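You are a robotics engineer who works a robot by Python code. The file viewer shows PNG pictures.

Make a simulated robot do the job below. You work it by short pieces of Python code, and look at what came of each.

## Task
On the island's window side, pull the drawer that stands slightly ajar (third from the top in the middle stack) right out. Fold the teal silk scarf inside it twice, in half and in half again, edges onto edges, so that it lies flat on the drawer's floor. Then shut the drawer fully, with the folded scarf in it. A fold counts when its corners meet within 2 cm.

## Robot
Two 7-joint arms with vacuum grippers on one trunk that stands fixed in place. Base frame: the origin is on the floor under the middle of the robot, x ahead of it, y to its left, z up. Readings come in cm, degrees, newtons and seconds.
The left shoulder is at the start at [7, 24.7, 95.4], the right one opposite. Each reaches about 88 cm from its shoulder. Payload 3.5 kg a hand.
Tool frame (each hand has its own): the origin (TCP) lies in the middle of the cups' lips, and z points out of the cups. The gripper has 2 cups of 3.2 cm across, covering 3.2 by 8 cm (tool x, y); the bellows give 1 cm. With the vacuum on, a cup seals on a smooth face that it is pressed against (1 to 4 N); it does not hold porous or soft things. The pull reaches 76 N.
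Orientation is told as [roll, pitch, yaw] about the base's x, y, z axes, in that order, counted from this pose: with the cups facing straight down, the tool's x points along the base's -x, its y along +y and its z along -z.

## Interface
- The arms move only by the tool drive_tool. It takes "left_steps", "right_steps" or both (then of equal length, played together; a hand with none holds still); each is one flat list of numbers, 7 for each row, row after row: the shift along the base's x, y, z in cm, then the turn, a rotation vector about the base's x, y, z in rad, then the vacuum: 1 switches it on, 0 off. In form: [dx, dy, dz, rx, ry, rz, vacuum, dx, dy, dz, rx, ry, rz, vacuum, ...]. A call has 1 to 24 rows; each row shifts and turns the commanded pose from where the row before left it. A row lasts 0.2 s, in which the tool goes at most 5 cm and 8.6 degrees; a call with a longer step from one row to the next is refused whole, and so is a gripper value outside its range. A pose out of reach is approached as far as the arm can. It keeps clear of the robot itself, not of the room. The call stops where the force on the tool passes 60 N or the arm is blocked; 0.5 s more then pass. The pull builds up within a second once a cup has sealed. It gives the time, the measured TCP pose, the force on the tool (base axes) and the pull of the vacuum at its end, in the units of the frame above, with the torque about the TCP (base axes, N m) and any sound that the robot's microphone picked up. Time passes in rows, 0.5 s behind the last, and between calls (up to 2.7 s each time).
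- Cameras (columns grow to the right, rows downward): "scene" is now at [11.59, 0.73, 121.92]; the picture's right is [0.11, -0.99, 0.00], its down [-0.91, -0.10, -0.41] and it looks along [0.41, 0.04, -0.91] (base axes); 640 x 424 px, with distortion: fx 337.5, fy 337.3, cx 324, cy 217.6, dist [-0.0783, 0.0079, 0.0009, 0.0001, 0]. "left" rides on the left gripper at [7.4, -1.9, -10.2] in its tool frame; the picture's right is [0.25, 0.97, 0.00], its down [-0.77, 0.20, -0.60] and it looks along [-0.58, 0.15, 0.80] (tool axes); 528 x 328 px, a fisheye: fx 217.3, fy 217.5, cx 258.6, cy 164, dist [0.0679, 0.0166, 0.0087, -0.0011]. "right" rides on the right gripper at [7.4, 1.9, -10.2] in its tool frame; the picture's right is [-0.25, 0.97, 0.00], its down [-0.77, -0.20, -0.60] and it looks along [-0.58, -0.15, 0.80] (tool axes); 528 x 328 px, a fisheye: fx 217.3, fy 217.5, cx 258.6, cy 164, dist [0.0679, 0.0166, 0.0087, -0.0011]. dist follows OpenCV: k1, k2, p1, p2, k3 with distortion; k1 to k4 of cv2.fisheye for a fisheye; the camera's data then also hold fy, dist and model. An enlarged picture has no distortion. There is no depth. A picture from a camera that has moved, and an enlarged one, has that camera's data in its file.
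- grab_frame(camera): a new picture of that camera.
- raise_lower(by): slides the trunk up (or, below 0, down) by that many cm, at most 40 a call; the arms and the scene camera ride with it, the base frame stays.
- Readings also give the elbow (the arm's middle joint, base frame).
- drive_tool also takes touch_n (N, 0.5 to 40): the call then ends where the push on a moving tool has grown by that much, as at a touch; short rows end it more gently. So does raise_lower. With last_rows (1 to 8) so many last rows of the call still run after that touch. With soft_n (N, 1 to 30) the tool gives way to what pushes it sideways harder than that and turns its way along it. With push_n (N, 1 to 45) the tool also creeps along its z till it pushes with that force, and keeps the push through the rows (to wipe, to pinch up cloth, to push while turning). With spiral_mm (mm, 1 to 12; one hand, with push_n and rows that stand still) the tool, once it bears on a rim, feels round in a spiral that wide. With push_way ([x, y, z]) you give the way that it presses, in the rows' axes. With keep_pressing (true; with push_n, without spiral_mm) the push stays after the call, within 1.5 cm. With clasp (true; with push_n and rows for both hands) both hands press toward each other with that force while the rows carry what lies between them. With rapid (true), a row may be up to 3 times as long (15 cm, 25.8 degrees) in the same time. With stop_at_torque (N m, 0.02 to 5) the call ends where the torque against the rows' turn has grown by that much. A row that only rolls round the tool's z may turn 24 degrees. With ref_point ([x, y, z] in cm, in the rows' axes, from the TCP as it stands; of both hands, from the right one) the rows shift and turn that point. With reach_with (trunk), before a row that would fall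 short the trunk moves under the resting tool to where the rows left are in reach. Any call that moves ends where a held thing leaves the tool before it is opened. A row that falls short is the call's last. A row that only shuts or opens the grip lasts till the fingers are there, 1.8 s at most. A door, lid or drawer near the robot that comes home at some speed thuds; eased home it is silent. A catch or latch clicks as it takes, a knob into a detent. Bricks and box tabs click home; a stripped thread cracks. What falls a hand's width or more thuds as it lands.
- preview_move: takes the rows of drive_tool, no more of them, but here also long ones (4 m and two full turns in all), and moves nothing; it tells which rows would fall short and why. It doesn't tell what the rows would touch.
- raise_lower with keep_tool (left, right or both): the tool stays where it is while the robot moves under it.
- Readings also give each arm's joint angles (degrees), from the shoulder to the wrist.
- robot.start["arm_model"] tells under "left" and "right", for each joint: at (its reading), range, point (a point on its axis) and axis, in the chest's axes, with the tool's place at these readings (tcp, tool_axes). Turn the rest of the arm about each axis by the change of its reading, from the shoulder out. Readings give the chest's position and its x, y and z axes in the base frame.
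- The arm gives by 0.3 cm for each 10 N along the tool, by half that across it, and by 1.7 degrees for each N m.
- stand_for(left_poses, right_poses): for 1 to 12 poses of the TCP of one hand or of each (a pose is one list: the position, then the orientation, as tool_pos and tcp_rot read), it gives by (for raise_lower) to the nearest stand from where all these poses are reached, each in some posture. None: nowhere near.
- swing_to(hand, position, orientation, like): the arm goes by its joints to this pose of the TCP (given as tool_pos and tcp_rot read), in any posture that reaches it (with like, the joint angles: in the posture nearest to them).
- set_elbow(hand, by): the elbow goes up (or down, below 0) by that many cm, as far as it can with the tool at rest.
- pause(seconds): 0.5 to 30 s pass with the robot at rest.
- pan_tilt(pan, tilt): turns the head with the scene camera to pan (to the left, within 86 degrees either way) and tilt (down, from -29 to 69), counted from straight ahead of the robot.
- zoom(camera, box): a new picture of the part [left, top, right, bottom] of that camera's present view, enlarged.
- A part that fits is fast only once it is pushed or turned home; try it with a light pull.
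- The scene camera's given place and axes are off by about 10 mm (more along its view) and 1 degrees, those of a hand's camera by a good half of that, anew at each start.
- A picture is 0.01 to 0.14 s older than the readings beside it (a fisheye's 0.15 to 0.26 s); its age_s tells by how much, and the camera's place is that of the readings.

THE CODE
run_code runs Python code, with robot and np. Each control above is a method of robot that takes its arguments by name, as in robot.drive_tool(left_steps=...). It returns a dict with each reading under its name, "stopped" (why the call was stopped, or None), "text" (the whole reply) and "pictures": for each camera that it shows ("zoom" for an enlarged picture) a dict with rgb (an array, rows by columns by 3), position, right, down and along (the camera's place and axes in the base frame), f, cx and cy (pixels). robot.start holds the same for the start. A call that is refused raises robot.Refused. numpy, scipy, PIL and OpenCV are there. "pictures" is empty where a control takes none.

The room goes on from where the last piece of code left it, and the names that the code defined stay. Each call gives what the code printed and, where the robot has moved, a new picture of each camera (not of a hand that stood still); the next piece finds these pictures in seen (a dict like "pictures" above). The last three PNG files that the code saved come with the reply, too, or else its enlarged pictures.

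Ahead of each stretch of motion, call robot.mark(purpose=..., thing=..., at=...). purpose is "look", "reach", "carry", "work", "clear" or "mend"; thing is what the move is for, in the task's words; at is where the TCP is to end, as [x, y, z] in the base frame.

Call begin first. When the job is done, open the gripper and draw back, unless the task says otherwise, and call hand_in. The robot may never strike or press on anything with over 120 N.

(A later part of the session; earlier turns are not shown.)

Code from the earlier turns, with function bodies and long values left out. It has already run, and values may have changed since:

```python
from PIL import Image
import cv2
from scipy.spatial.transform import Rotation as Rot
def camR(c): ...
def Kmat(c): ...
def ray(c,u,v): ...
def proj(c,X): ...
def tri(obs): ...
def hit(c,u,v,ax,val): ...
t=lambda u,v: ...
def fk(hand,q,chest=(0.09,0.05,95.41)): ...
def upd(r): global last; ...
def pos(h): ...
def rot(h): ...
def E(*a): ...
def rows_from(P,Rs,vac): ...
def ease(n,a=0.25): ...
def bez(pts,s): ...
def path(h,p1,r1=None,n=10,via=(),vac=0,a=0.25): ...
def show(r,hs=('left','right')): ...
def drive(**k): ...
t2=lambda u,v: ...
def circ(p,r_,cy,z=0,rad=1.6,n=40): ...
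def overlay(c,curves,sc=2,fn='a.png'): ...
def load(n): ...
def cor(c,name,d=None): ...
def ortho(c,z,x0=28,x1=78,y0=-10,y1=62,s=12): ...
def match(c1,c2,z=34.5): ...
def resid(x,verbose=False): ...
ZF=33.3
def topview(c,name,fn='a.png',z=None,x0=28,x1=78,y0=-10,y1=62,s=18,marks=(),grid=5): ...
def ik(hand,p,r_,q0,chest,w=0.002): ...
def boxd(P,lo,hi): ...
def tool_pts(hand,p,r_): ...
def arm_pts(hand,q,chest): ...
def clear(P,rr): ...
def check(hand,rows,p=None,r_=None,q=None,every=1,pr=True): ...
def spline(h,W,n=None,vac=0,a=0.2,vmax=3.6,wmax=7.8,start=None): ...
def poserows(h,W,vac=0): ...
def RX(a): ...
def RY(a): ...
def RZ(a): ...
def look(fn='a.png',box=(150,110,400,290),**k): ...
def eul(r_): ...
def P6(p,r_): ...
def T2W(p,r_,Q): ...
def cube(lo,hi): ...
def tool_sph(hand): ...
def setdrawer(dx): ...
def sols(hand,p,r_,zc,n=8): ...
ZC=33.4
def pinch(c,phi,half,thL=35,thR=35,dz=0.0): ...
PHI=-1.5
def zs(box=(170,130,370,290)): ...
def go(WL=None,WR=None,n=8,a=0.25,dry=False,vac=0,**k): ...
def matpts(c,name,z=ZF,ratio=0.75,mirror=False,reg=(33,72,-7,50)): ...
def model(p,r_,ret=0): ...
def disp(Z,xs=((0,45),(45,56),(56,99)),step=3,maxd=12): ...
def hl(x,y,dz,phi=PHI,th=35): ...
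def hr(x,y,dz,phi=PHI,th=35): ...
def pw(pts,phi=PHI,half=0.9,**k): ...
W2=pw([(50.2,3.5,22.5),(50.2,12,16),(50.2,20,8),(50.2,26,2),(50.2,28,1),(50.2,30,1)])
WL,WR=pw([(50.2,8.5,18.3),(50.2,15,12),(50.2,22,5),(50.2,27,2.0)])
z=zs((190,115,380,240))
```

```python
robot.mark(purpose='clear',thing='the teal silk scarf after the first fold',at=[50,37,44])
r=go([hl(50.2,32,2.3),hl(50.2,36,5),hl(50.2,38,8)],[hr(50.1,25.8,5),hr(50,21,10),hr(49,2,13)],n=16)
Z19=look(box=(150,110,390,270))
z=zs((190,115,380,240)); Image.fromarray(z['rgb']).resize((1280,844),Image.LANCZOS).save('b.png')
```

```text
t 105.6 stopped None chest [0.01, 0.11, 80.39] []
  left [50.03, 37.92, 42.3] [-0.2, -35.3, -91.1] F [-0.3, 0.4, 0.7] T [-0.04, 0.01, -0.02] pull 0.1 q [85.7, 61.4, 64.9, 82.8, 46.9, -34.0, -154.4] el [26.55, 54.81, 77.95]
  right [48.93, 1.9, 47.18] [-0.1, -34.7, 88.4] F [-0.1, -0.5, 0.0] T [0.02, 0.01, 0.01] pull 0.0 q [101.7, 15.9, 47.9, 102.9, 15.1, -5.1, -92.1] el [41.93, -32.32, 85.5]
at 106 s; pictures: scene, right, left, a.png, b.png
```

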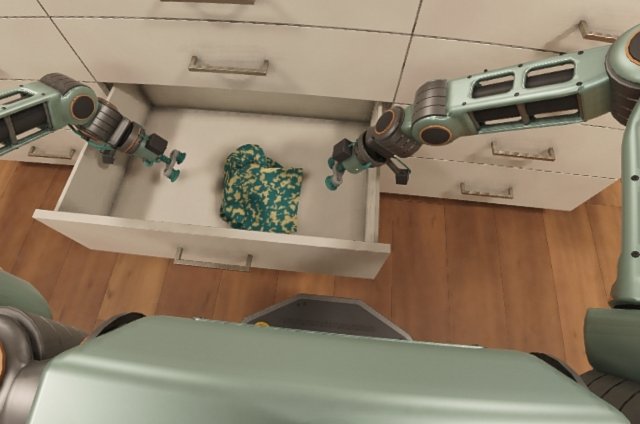

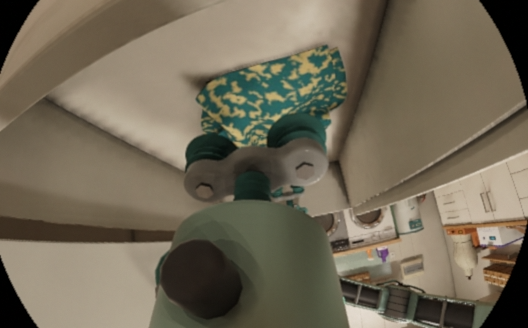

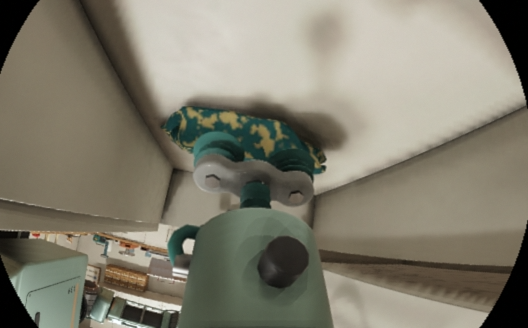

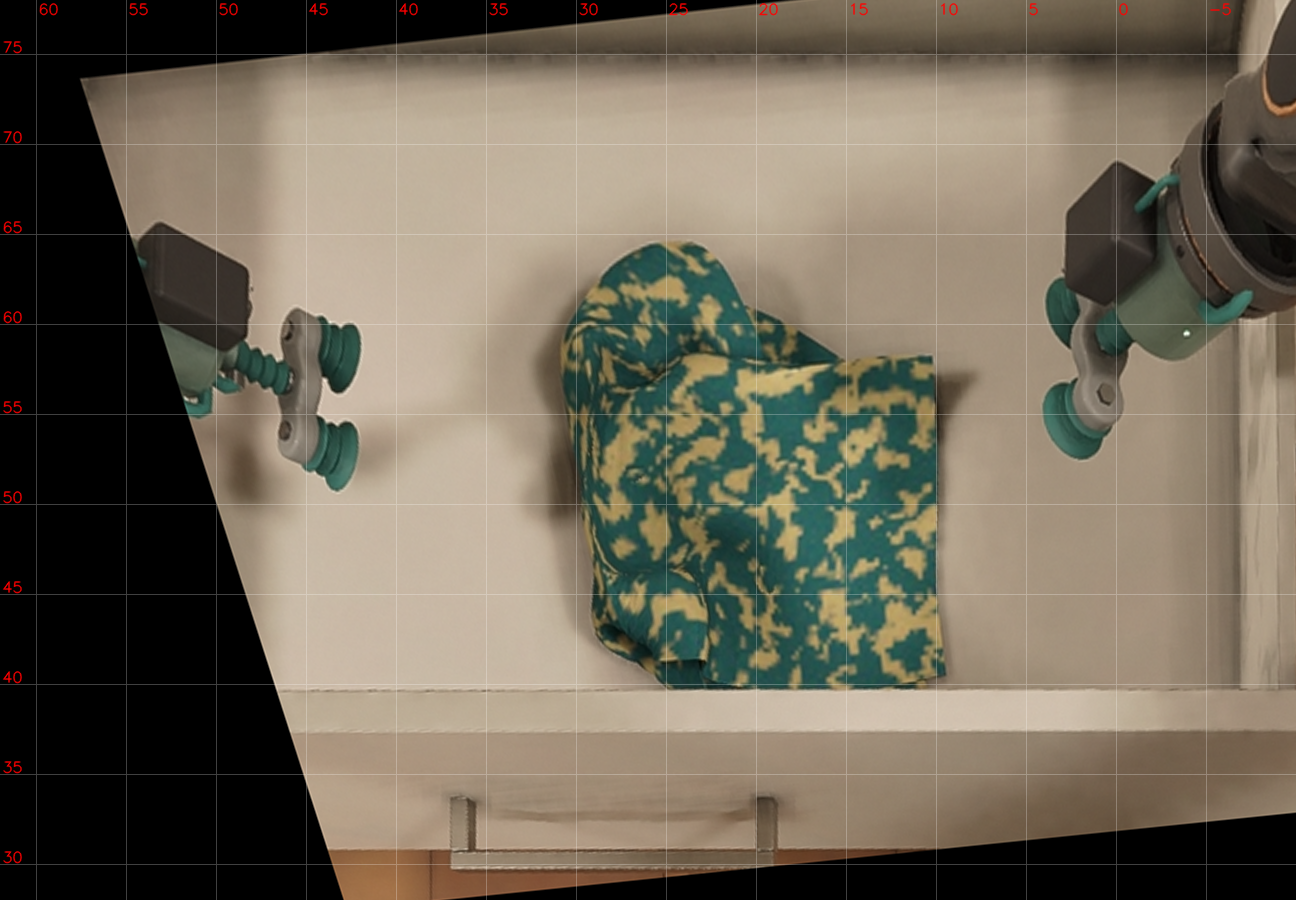

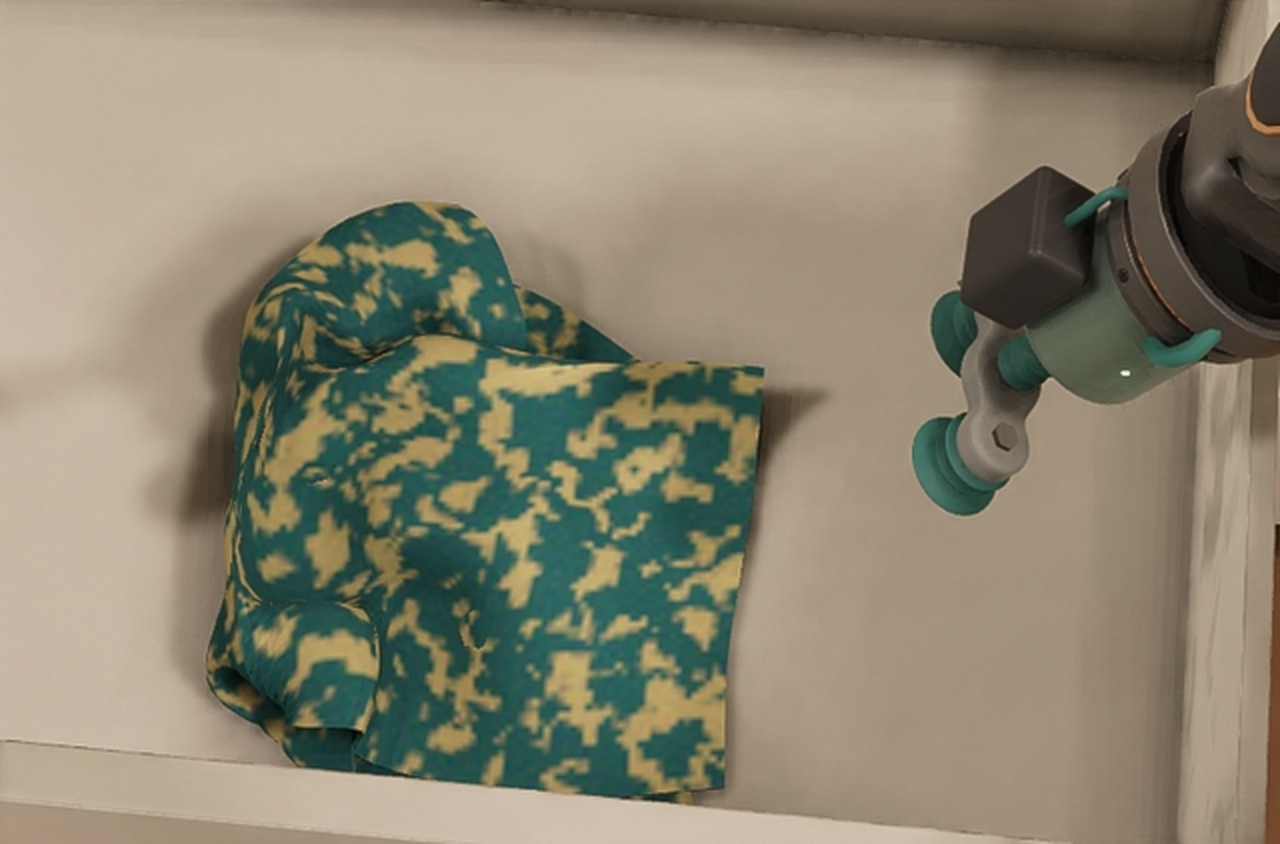

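```python
def ident(Z,fn='a.png',name='scene',reg=(33,72,-7,50),z=ZF,pr=False,s=26,ratio=0.7):
    im=topview(Z,name,fn,z=z,x0=reg[0],x1=reg[1],y0=reg[2],y1=reg[3],s=s); im=im.copy(); used=[]
    res=[]
    for mir,col in ((False,(255,255,255)),(True,(255,80,255))):
        A,B=matpts(Z,name,z=z,mirror=mir,ratio=ratio,reg=reg)
        for i in range(len(A)):
            dA=np.linalg.norm(A-A[i],axis=1); dB=np.linalg.norm(B-B[i],axis=1); near=(dA<4)&(dA>0.3)
            if (np.abs(dA-dB)[near]<0.35+0.15*dA[near]).sum()<3: continue
            res.append((A[i],B[i],mir))
            if any(abs(A[i][0]-u[0])<1.6 and abs(A[i][1]-u[1])<3 for u in used): continue
            used.append(A[i]); p=(int((reg[3]-A[i][1])*s),int((reg[1]-A[i][0])*s))
            cv2.circle(im,p,3,(255,0,0),-1); tx='%.0f,%.0f'%tuple(B[i])
            cv2.putText(im,tx,(p[0]+4,p[1]+5),0,0.5,(0,0,0),3,cv2.LINE_AA); cv2.putText(im,tx,(p[0]+4,p[1]+5),0,0.5,col,1,cv2.LINE_AA)
    Image.fromarray(im).save(fn); return res
res=ident(z,reg=(34,70,0,40))
zr=robot.zoom(camera='right',box=[180,25,370,160])['pictures']['zoom']; Image.fromarray(zr['rgb'][::-1,::-1]).resize((1056,1056),Image.LANCZOS).save('b.png')
zl=robot.zoom(camera='left',box=[150,70,345,200])['pictures']['zoom']; Image.fromarray(zl['rgb'][::-1,::-1]).resize((1056,1056),Image.LANCZOS).save('c.png')
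```

```text
at 106 s; pictures: a.png, b.png, c.png
```

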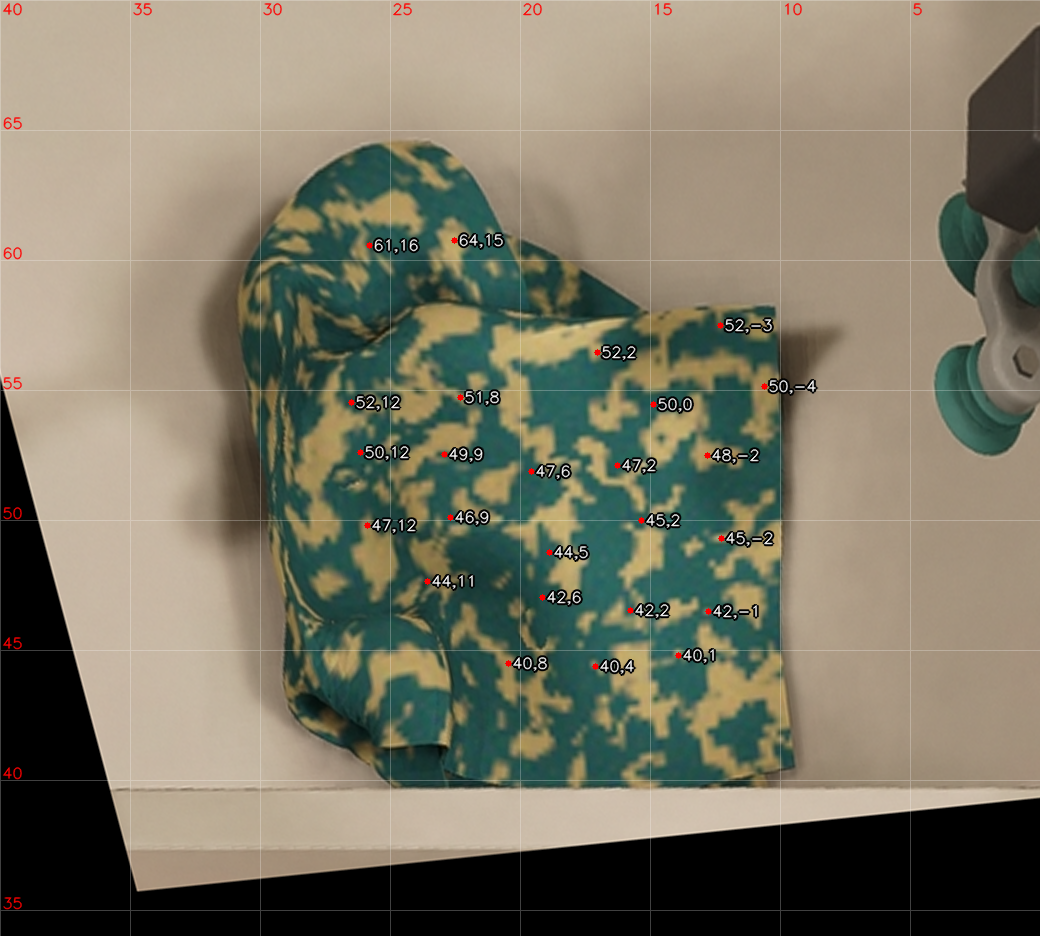

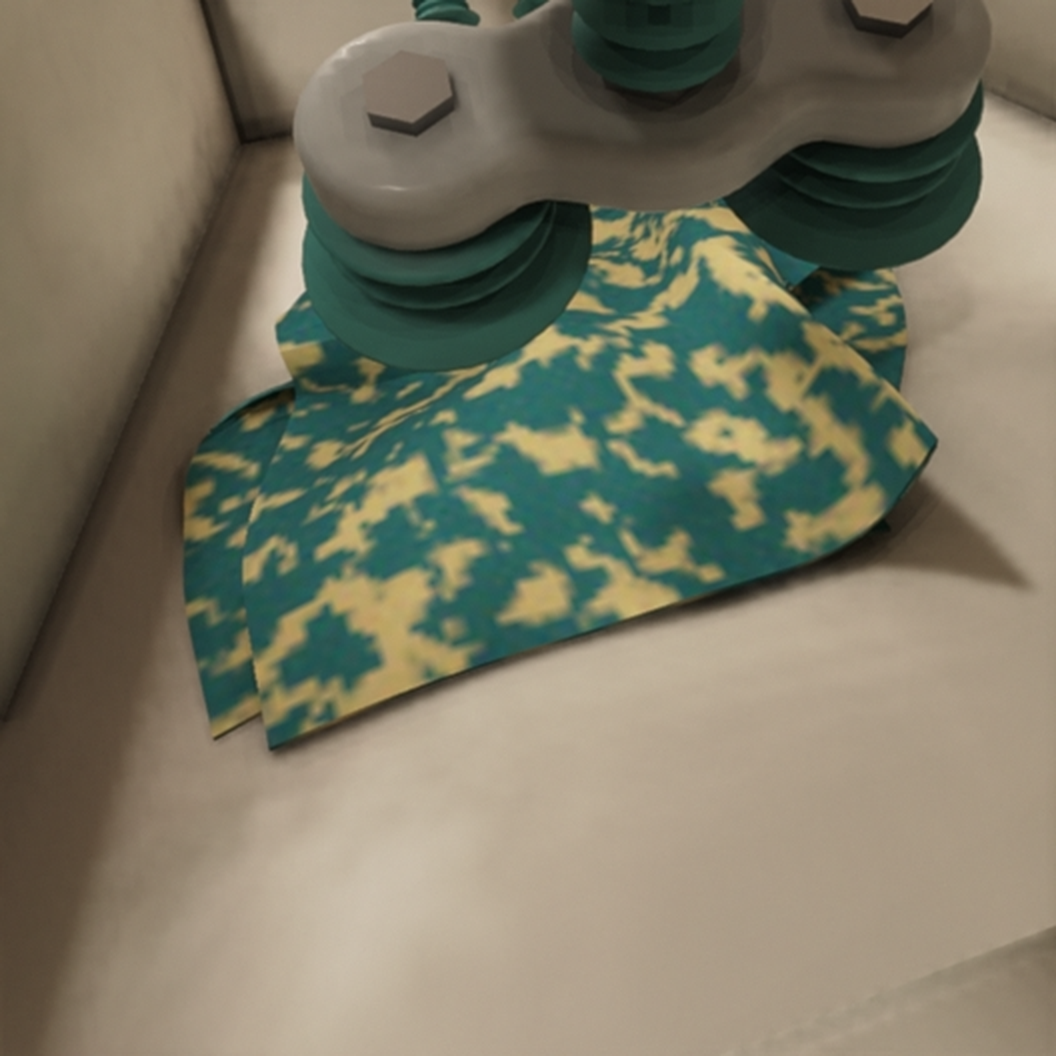

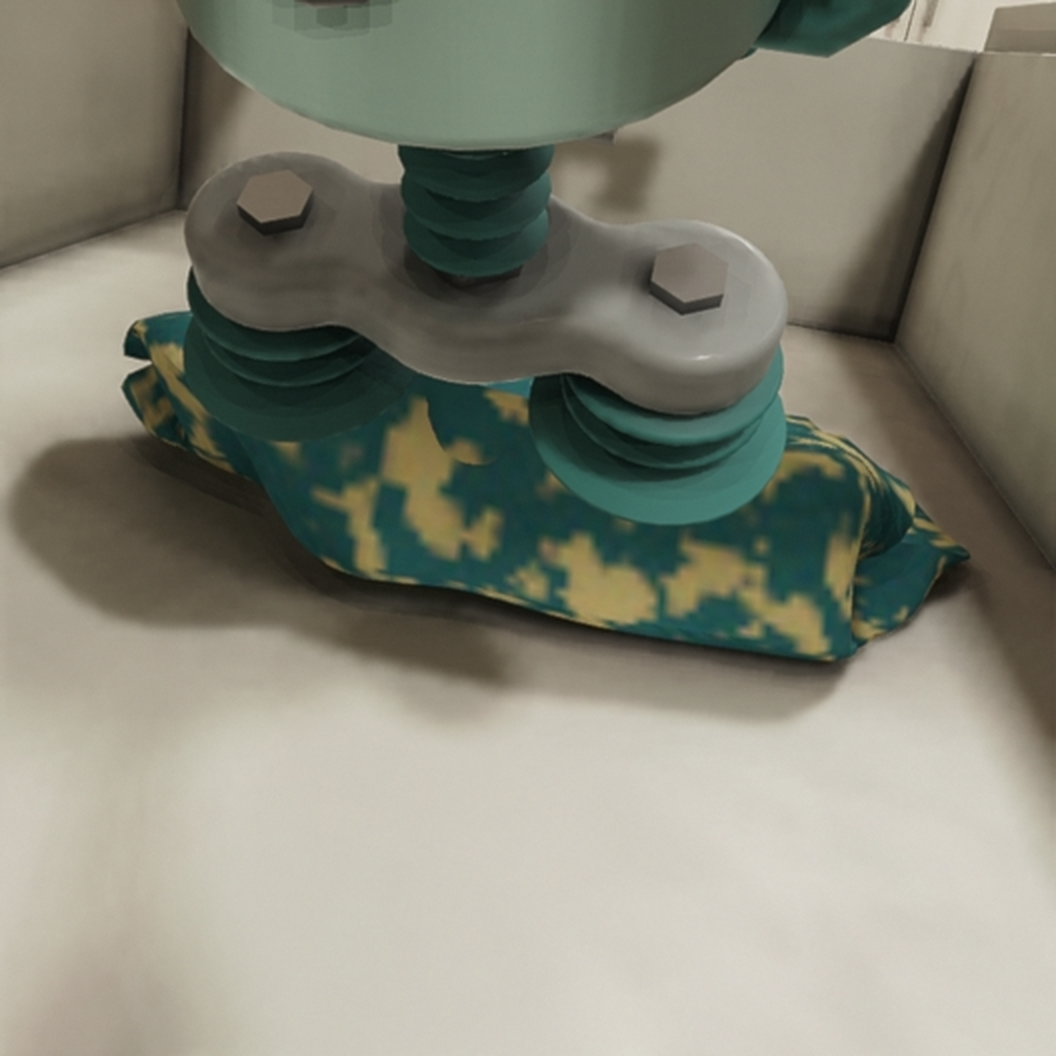

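```python
def hv(x,y,dz,yaw,tilt=0,tdir=0):
    """tool pose with the wrist leaning by tilt toward the horizontal direction tdir (deg from +x); dz is the height of the lowest lip point"""
    ax=RZ(tdir).apply([0,1,0]); r_=Rot.from_rotvec(ax*np.radians(tilt))*RZ(yaw)
    low=np.vstack([circ(np.zeros(3),r_,s,n=73) for s in (2.4,-2.4)])[:,2].min()
    return (np.array([x,y,ZC+dz-low]),r_)
Wd=[hv(47,10,8,50,20,-90),hv(44.6,15.5,3,5,8,-90),hv(44.6,15.5,0,5,8,-90),hv(47,14,0,35,6,-90),hv(51,12,0,65,4,-90),hv(55.5,9.5,0,95,4,-90)]
go(None,Wd,n=24,dry=True)
```

```text
right
1 [48.96  2.2  47.22] err0.0 tool (1.8, 'wallR', 9) arm (9.7, 'wallR', 17) [102.  16.  48. 103.  15.  -5. -91.]
5 [47.98  6.57 44.82] err0.0 tool (1.8, 'wallR', 9) arm (9.6, 'wallR', 17) [ 99.   6.  53.  96.  27.  -4. -67.]
9 [45.71 13.17 40.59] err0.0 tool (1.0, 'front', 9) arm (8.8, 'front', 17) [ 90. -10.  60.  81.  47.  -3. -23.]
13 [44.88 15.32 33.87] err0.0 tool (0.2, 'front', 9) arm (6.0, 'front', 17) [ 80. -20.  57.  63.  51.  -5. -11.]
17 [49.42 12.79 33.64] err0.0 tool (6.6, 'front', 9) arm (10.2, 'front', 15) [ 84. -23.  45.  56.  46. -17. -55.]
21 [54.3  10.19 33.53] err0.0 tool (6.2, 'wallR', 9) arm (7.6, 'cab', 17) [ 82. -23.  40.  46.  44. -25. -94.]
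24 [55.5   9.5  33.53] err0.0 tool (5.3, 'wallR', 9) arm (6.4, 'cab', 17) [  81.  -23.   40.   42.   45.  -27. -104.]
every row is in reach
at 106 s; pictures: scene
```

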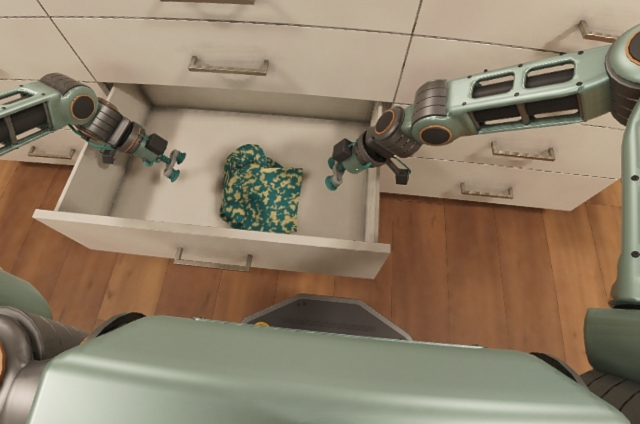

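```python
Wd=[hv(47,10,8,70,20,-90),hv(44.4,15.3,3,52,7,-90),hv(44.4,15.3,-0.3,50,5,-90)]
go(None,Wd,n=14,dry=True)
robot.mark(purpose='reach',thing='the folded scarf: its flat near panel',at=[44.4,15.3,33.4])
r=go(None,Wd,n=15)
robot.mark(purpose='work',thing='the folded scarf: turn it a quarter turn for the second fold',at=[55.5,9.5,33.4])
r=go(None,[hv(48,13.6,-0.3,80,5,-90)],n=10)
z=zs((190,115,380,240)); res=ident(z,reg=(34,70,0,40))
zr=robot.grab_frame(camera='right')['pictures']['right']; Image.fromarray(zr['rgb'][::-1,::-1]).resize((1056,656),Image.LANCZOS).save('b.png')
```

```text
right
1 [48.95  2.28 47.17] err0.0 tool (1.7, 'wallR', 9) arm (9.6, 'wallR', 17) [102.  16.  48. 103.  15.  -5. -91.]
3 [48.53  4.44 46.  ] err0.0 tool (0.6, 'wallR', 9) arm (9.2, 'wallR', 17) [101.  10.  49. 100.  20.  -5. -84.]
5 [47.69  7.82 43.87] err0.0 tool (2.0, 'wallR', 9) arm (9.7, 'wallR', 17) [ 99.   2.  51.  94.  27.  -5. -72.]
7 [46.67 10.84 41.6 ] err0.0 tool (5.2, 'front', 9) arm (10.1, 'front', 17) [ 96.  -6.  53.  87.  34.  -6. -61.]
9 [45.15 13.95 39.36] err0.0 tool (2.7, 'front', 9) arm (7.9, 'front', 17) [ 92. -15.  53.  78.  42.  -8. -50.]
11 [44.4  15.3  36.48] err0.0 tool (1.3, 'front', 9) arm (6.1, 'front', 17) [ 88. -22.  52.  69.  47. -10. -45.]
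13 [44.4  15.3  33.75] err0.0 tool (1.2, 'front', 9) arm (5.5, 'front', 17) [ 82. -23.  52.  63.  51.  -8. -49.]
14 [44.4  15.3  33.37] err0.0 tool (1.2, 'front', 9) arm (5.5, 'front', 17) [ 81. -23.  53.  62.  51.  -8. -50.]
every row is in reach
t 109.1 stopped None chest [-0.04, 0.04, 80.73] []
  right [44.44, 15.27, 33.54] [3.4, -3.9, 50.3] F [0.6, -0.3, 1.5] T [0.02, -0.04, 0.0] pull 0.0 q [81.2, -23.4, 51.9, 61.3, 50.2, -8.6, -49.4] el [37.96, -8.23, 74.02]
t 111.7 stopped None chest [0.1, -0.01, 80.53] []
  right [48.07, 13.59, 33.36] [0.8, -4.9, 80.0] F [0.2, 0.3, 2.1] T [-0.02, 0.03, -0.02] pull 0.0 q [83.5, -23.7, 45.1, 57.6, 44.6, -15.7, -79.0] el [38.22, -8.21, 74.77]
at 112 s; pictures: scene, right, a.png, b.png
```

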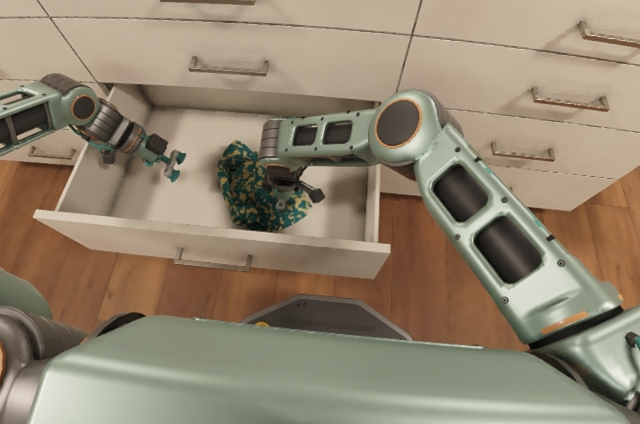

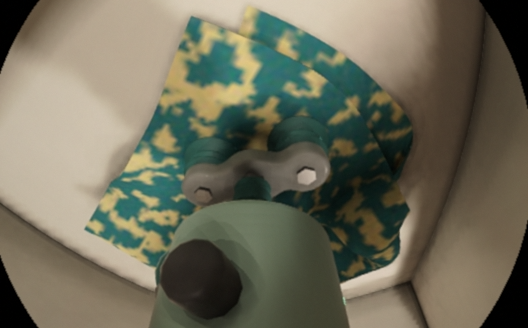

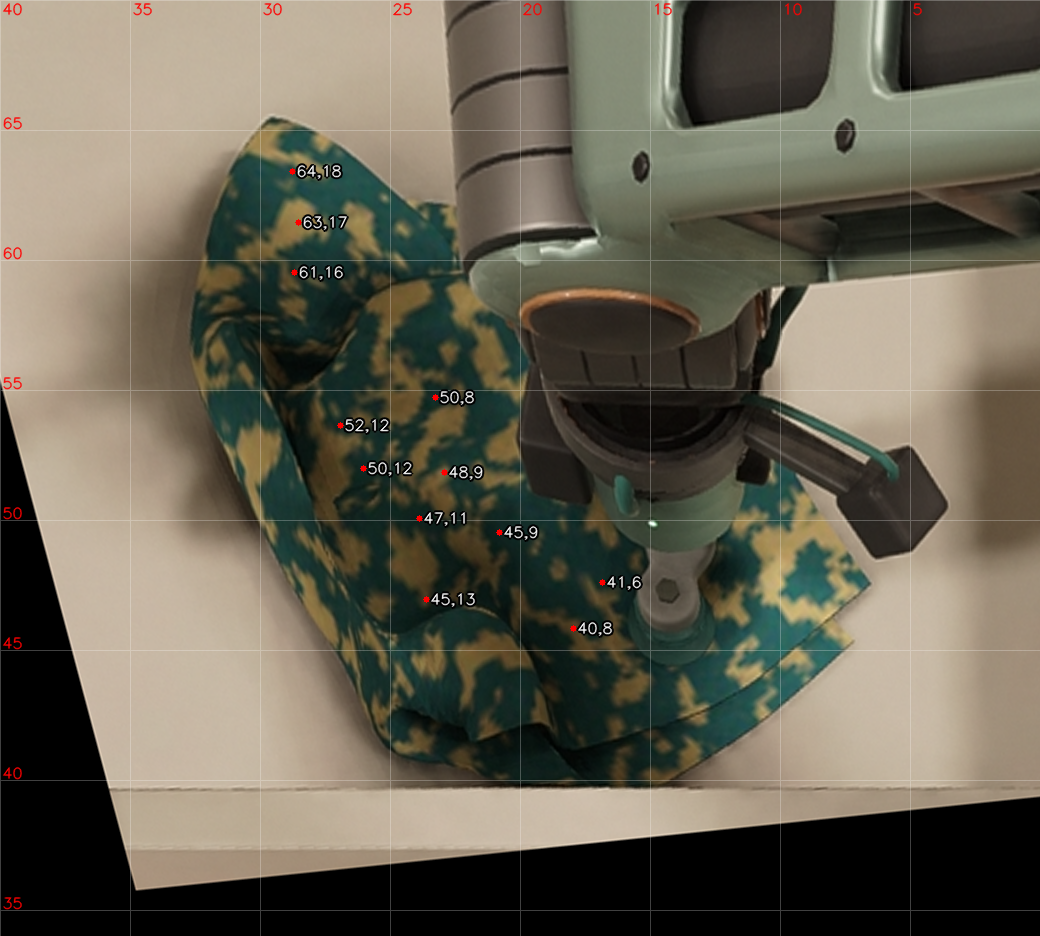

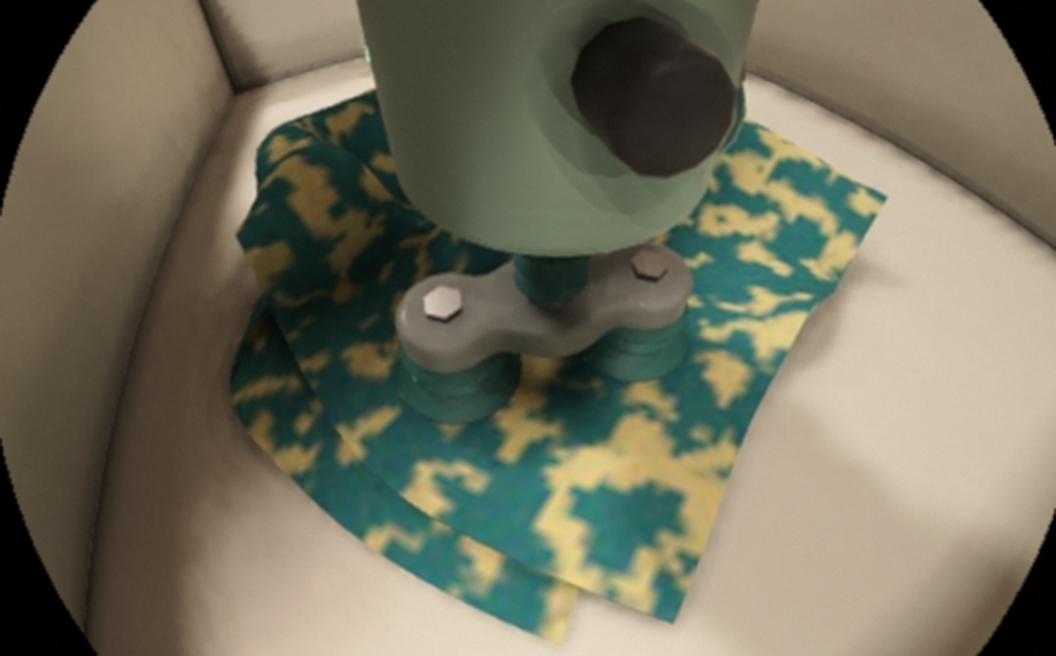

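```python
Wd=[hv(52,11.4,-0.4,112,5,-90),hv(55.5,9.0,-0.4,142,5,-90)]
go(None,Wd,n=16,dry=True)
r=go(None,Wd,n=18)
z=zs((190,115,380,240)); res=ident(z,reg=(34,70,0,40))
def hc(h,fn):
    f=robot.grab_frame(camera=h)['pictures'][h]; Image.fromarray(f['rgb'][::-1,::-1]).resize((1056,656),Image.LANCZOS).save(fn); return f
hc('right','b.png'); hc('left','c.png');
```

```text
right
1 [48.08 13.56 33.27] err0.0 tool (8.2, 'front', 9) arm (8.9, 'front', 15) [ 82. -23.  48.  57.  47. -14. -82.]
3 [48.75 13.23 33.25] err0.0 tool (9.2, 'wallR', 9) arm (9.5, 'front', 15) [ 83. -23.  47.  56.  46. -15. -87.]
5 [49.98 12.58 33.23] err0.0 tool (8.2, 'wallR', 9) arm (10.5, 'front', 14) [ 83. -23.  44.  55.  45. -18. -97.]
7 [51.25 11.85 33.22] err0.0 tool (7.4, 'wallR', 9) arm (10.7, 'cab', 17) [  83.  -23.   42.   53.   43.  -20. -108.]
9 [52.5  11.09 33.22] err0.0 tool (6.8, 'wallR', 9) arm (9.4, 'cab', 17) [  83.  -23.   40.   51.   41.  -22. -118.]
11 [53.72 10.28 33.24] err0.0 tool (6.4, 'wallR', 9) arm (8.2, 'cab', 17) [  84.  -23.   37.   50.   39.  -25. -128.]
13 [54.84  9.49 33.28] err0.0 tool (6.2, 'wallR', 9) arm (7.1, 'cab', 17) [  84.  -23.   34.   49.   36.  -27. -137.]
15 [55.43  9.06 33.3 ] err0.0 tool (6.2, 'wallR', 9) arm (6.5, 'cab', 17) [  84.  -23.   33.   48.   35.  -29. -141.]
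16 [55.5  9.  33.3] err0.0 tool (6.2, 'wallR', 9) arm (6.4, 'cab', 17) [  84.  -23.   32.   48.   34.  -29. -142.]
every row is in reach
t 115.5 stopped None chest [0.1, -0.0, 80.51] []
  right [55.5, 8.93, 33.28] [-4.0, -2.8, 142.2] F [-0.7, 0.9, 2.5] T [-0.03, 0.03, -0.03] pull 0.1 q [85.1, -23.4, 30.1, 49.1, 31.8, -29.3, -139.3] el [38.57, -9.15, 75.28]
at 116 s; pictures: scene, right, a.png, b.png, c.png
```

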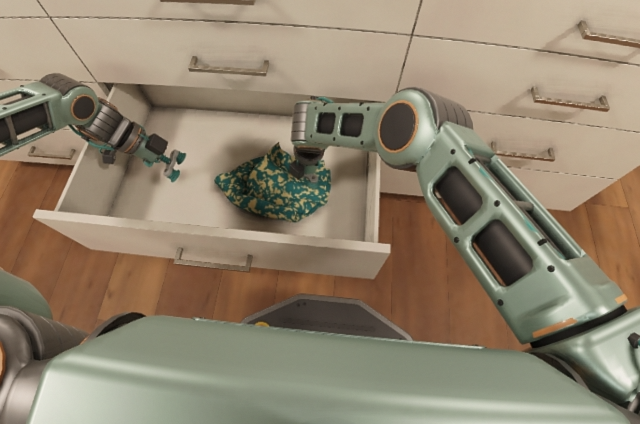

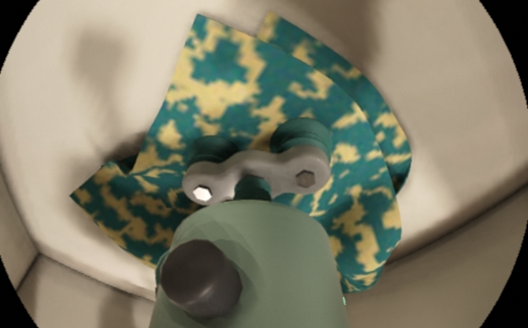

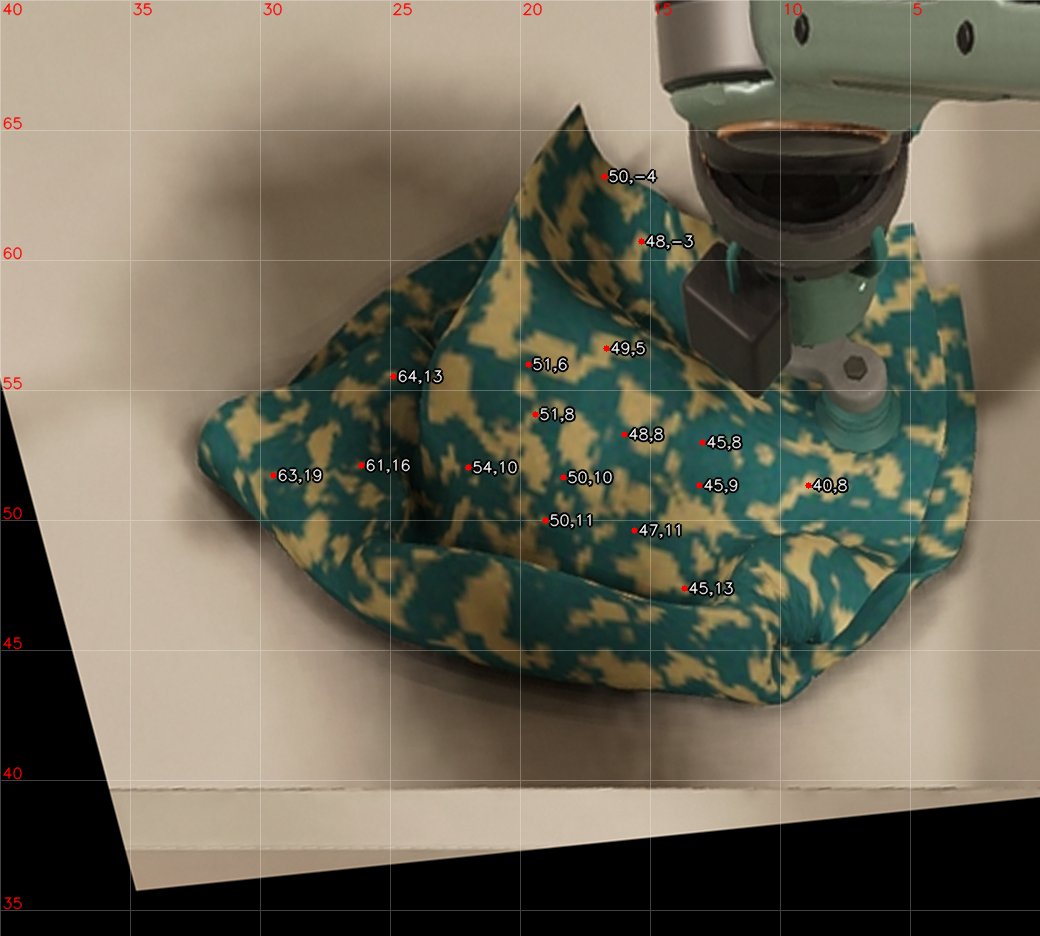

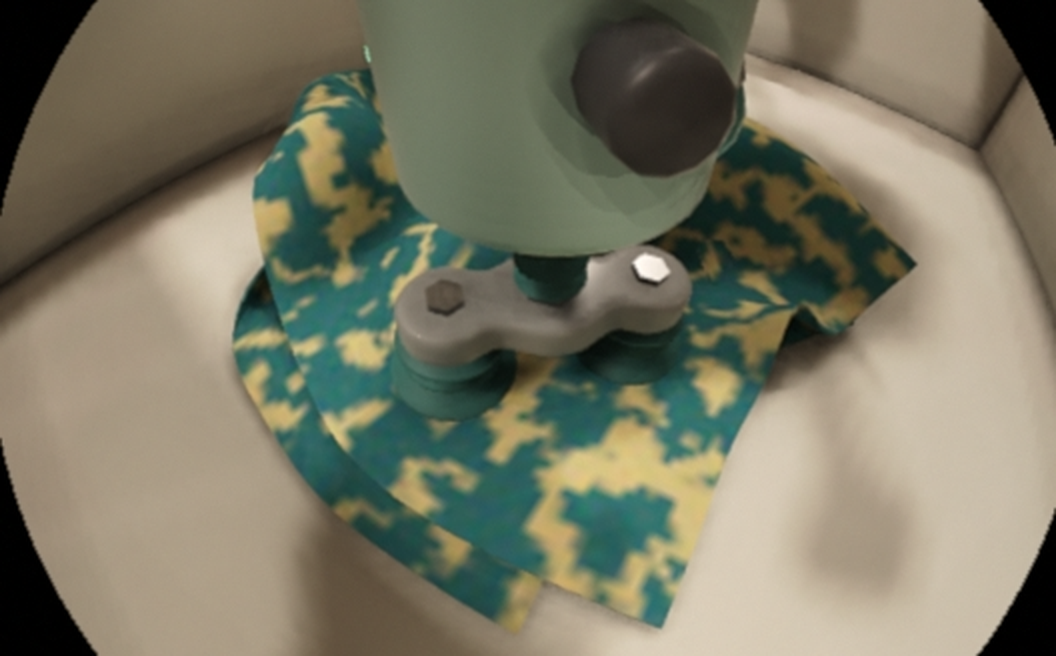

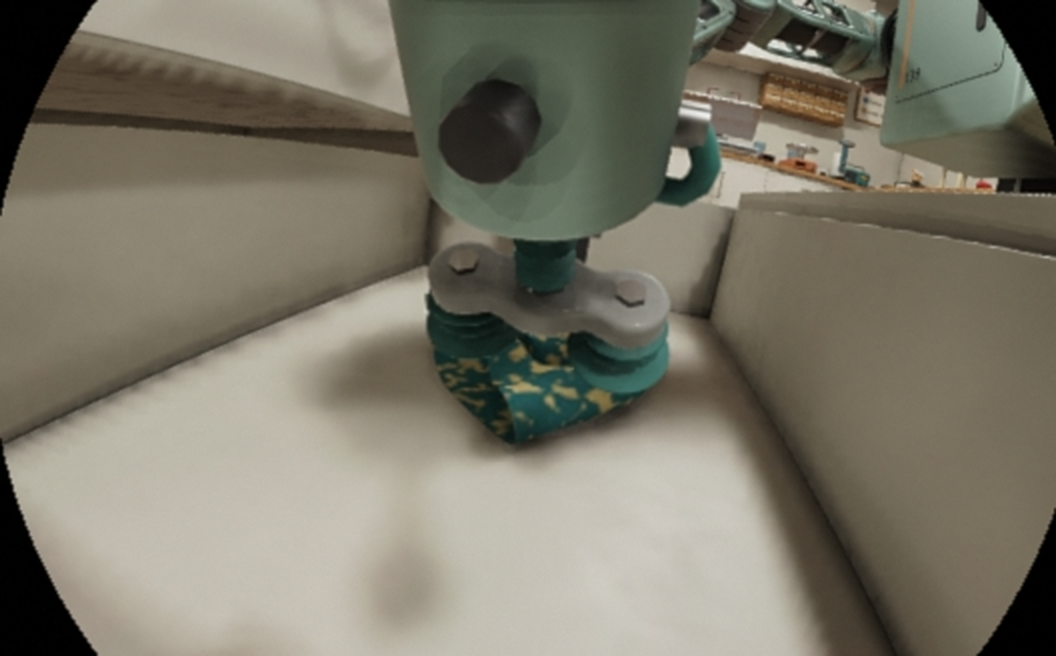

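```python
robot.mark(purpose='reach',thing='the folded scarf: its pleated left end',at=[56,26,34])
Wd=[hv(56.5,33,8,-70,12,110)]
go(Wd,None,n=8,dry=True)
r=go(Wd,None,n=8)
L5=hc('left','a.png')
zl=robot.zoom(camera='left',box=[120,60,400,260])['pictures']['zoom']; Image.fromarray(zl['rgb'][::-1,::-1]).resize((1056,1056),Image.LANCZOS).save('b.png')
```

```text
left
1 [50.46 37.79 42.29] err0.0 tool (4.4, 'wallL', 9) arm (8.3, 'wallL', 17) [  86.   61.   65.   83.   47.  -33. -153.]
2 [51.25 37.16 42.22] err0.0 tool (5.4, 'wallL', 9) arm (9.6, 'wallL', 17) [  86.   60.   66.   84.   47.  -29. -149.]
3 [52.3  36.33 42.12] err0.0 tool (6.7, 'wallL', 9) arm (10.2, 'cab', 17) [  87.   58.   66.   85.   48.  -24. -144.]
4 [53.35 35.5  42.02] err0.0 tool (8.2, 'wallL', 9) arm (9.4, 'cab', 17) [  87.   56.   67.   86.   50.  -19. -138.]
5 [54.4  34.67 41.93] err0.0 tool (8.4, 'h2', 8) arm (8.3, 'h2', 17) [  87.   54.   67.   86.   51.  -15. -133.]
6 [55.45 33.83 41.83] err0.0 tool (6.4, 'h2', 8) arm (6.3, 'h2', 17) [  88.   51.   67.   85.   53.  -11. -127.]
7 [56.24 33.21 41.76] err0.0 tool (5.0, 'h2', 8) arm (4.9, 'h2', 17) [  88.   48.   67.   84.   55.   -8. -123.]
8 [56.5  33.   41.73] err0.0 tool (4.6, 'h2', 8) arm (4.4, 'h2', 17) [  88.   47.   67.   84.   56.   -8. -122.]
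every row is in reach
t 117.6 stopped None chest [-0.15, 0.0, 80.27] []
  left [56.33, 33.05, 41.69] [0.0, -12.2, -69.9] F [0.6, -0.2, 0.1] T [-0.01, -0.02, -0.01] pull 0.0 q [88.4, 47.5, 67.1, 84.6, 55.5, -7.6, -121.5] el [33.21, 48.88, 78.35]
at 118 s; pictures: scene, left, a.png, b.png
```

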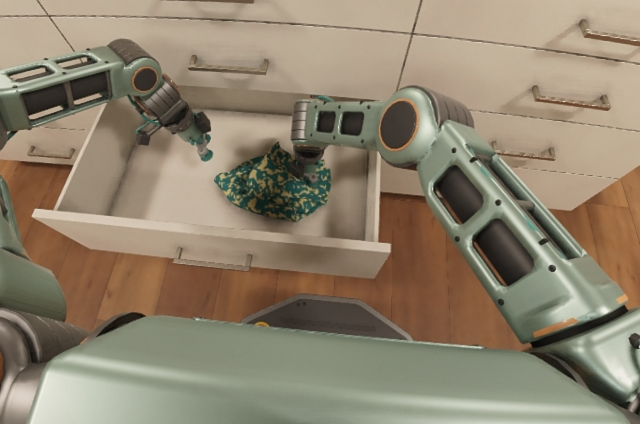

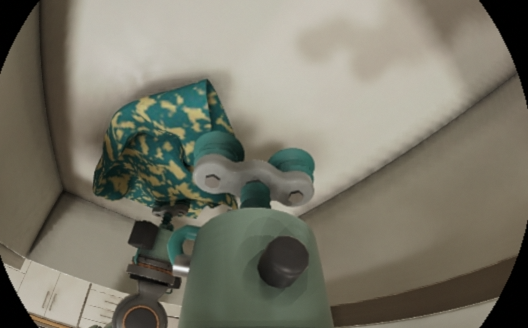

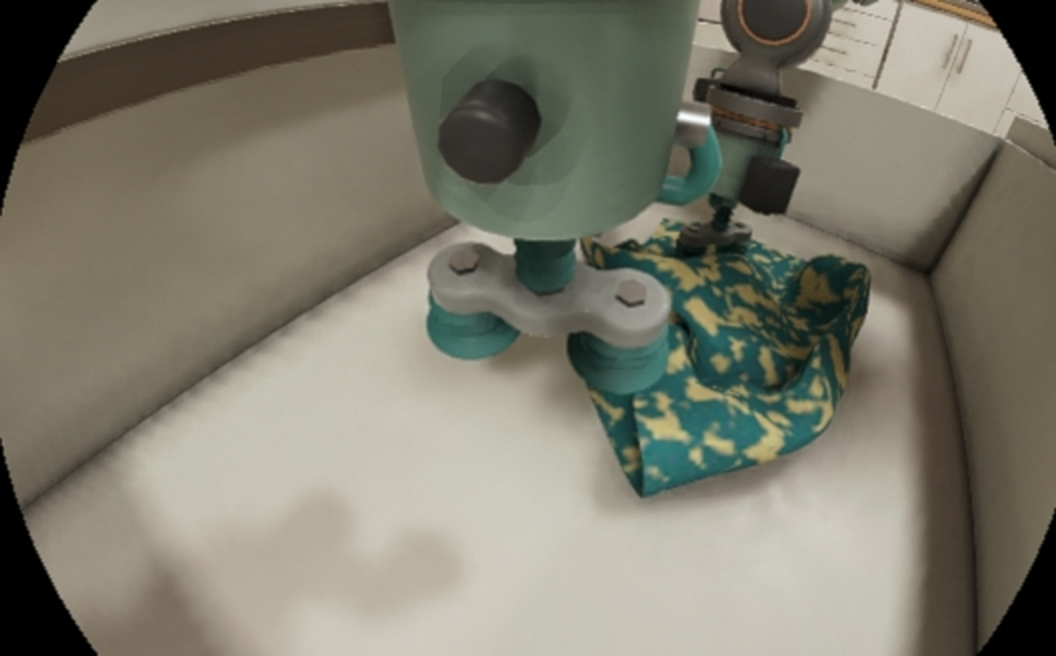

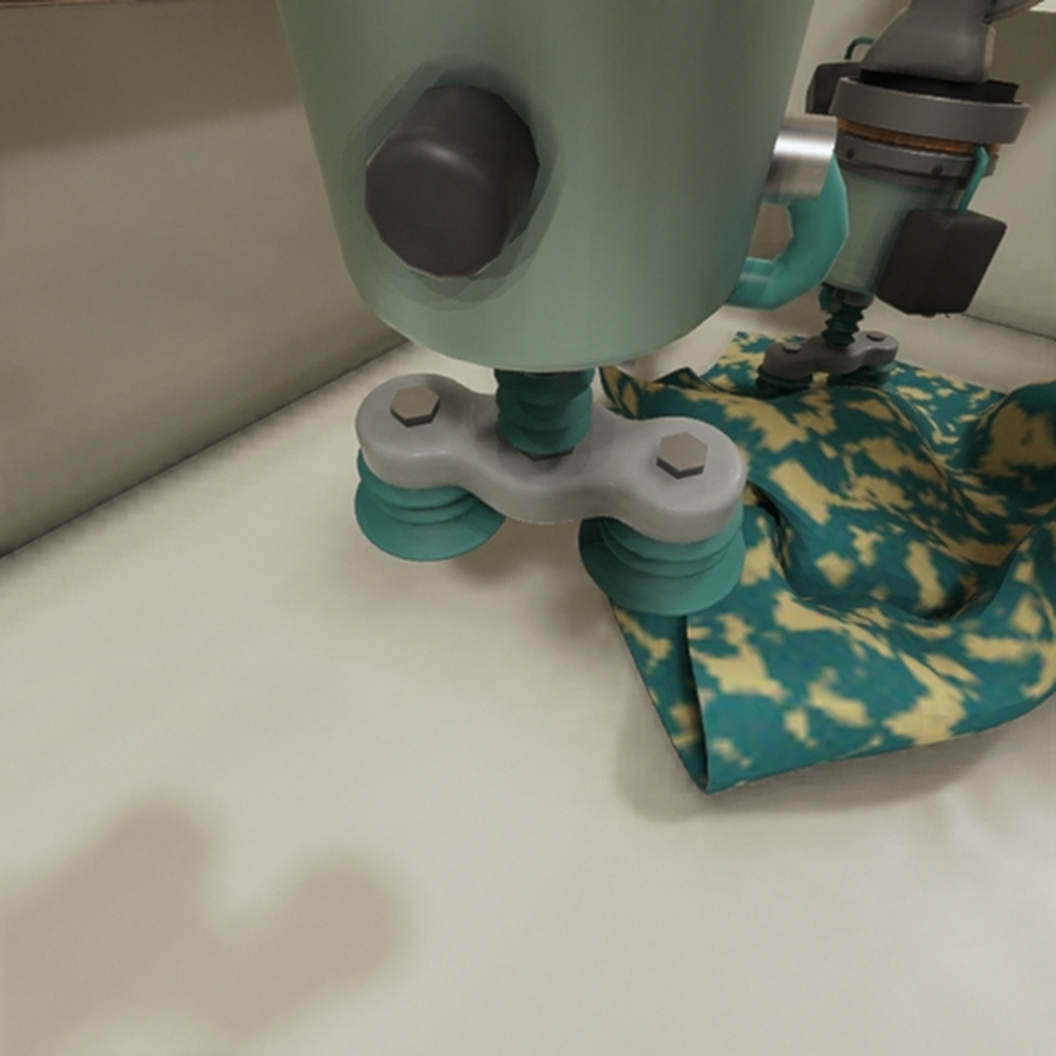

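```python
def feat(I): return cv2.normalize(cv2.GaussianBlur(I[...,0].astype(np.float32)/(I[...,1].astype(np.float32)+8),(0,0),1).clip(0.2,1.2),None,0,255,cv2.NORM_MINMAX).astype(np.uint8)
def stereo(c1,c2,z=35,reg=(34,72,-7,50),tol=0.35):
    a,pa=ortho(c1,z,*reg,14); b,pb=ortho(c2,z,*reg,14); sift=cv2.AffineFeature_create(cv2.SIFT_create(contrastThreshold=0.02),3,0,1.4,72)
    ka,da=sift.detectAndCompute(feat(a),None); kb,db=sift.detectAndCompute(feat(b),None)
    ms=[m for m,n in cv2.BFMatcher().knnMatch(da,db,k=2) if m.distance<0.8*n.distance]
    A=np.float32([ka[m.queryIdx].pt for m in ms]); B=np.float32([kb[m.trainIdx].pt for m in ms])
    g=lambda p,Q:cv2.remap(p,Q[:,0:1],Q[:,1:2],cv2.INTER_LINEAR)[:,0]
    out=[]
    for p,q in zip(g(pa,A),g(pb,B)):
        if not(0<p[0]<c1['rgb'].shape[1] and 0<p[1]<c1['rgb'].shape[0] and 0<q[0]<c2['rgb'].shape[1] and 0<q[1]<c2['rgb'].shape[0]): continue
        X,e=tri([(c1,*p),(c2,*q)])
        if e[0]<tol and 32.5<X[2]<42: out.append(X)
    return np.array(out)
def hmap(Z,X,fn='a.png',reg=(34,70,0,40),s=26):
    im=topview(Z,'scene',fn,x0=reg[0],x1=reg[1],y0=reg[2],y1=reg[3],s=s).copy(); c=cor(Z,'scene'); used=[]
    for P in X:
        nb=X[np.linalg.norm(X[:,:2]-P[:2],axis=1)<1.0]
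        if len(nb)<3 or abs(np.median(nb[:,2])-P[2])>0.3: continue
        Q=c['position']+(P-c['position'])*(ZF-c['position'][2])/(P[2]-c['position'][2])
        if any(abs(Q[0]-u[0])<1.2 and abs(Q[1]-u[1])<2 for u in used): continue
        used.append(Q); p=(int((reg[3]-Q[1])*s),int((reg[1]-Q[0])*s)); tx='%.1f'%(P[2]-ZC)
        cv2.circle(im,p,3,(255,0,0),-1); cv2.putText(im,tx,(p[0]+4,p[1]+5),0,0.5,(0,0,0),3,cv2.LINE_AA); cv2.putText(im,tx,(p[0]+4,p[1]+5),0,0.5,(255,255,255),1,cv2.LINE_AA)
    Image.fromarray(im).save(fn)
z=zs((200,125,350,230))
zl=robot.zoom(camera='left',box=[80,60,260,230])['pictures']['zoom']
X=stereo(cor(z,'scene'),cor(zl,'left')); print(len(X)); hmap(z,X)
Image.fromarray(zl['rgb'][::-1,::-1]).resize((1056,1056),Image.LANCZOS).save('b.png')
```

```text
255
at 118 s; pictures: a.png, b.png
```

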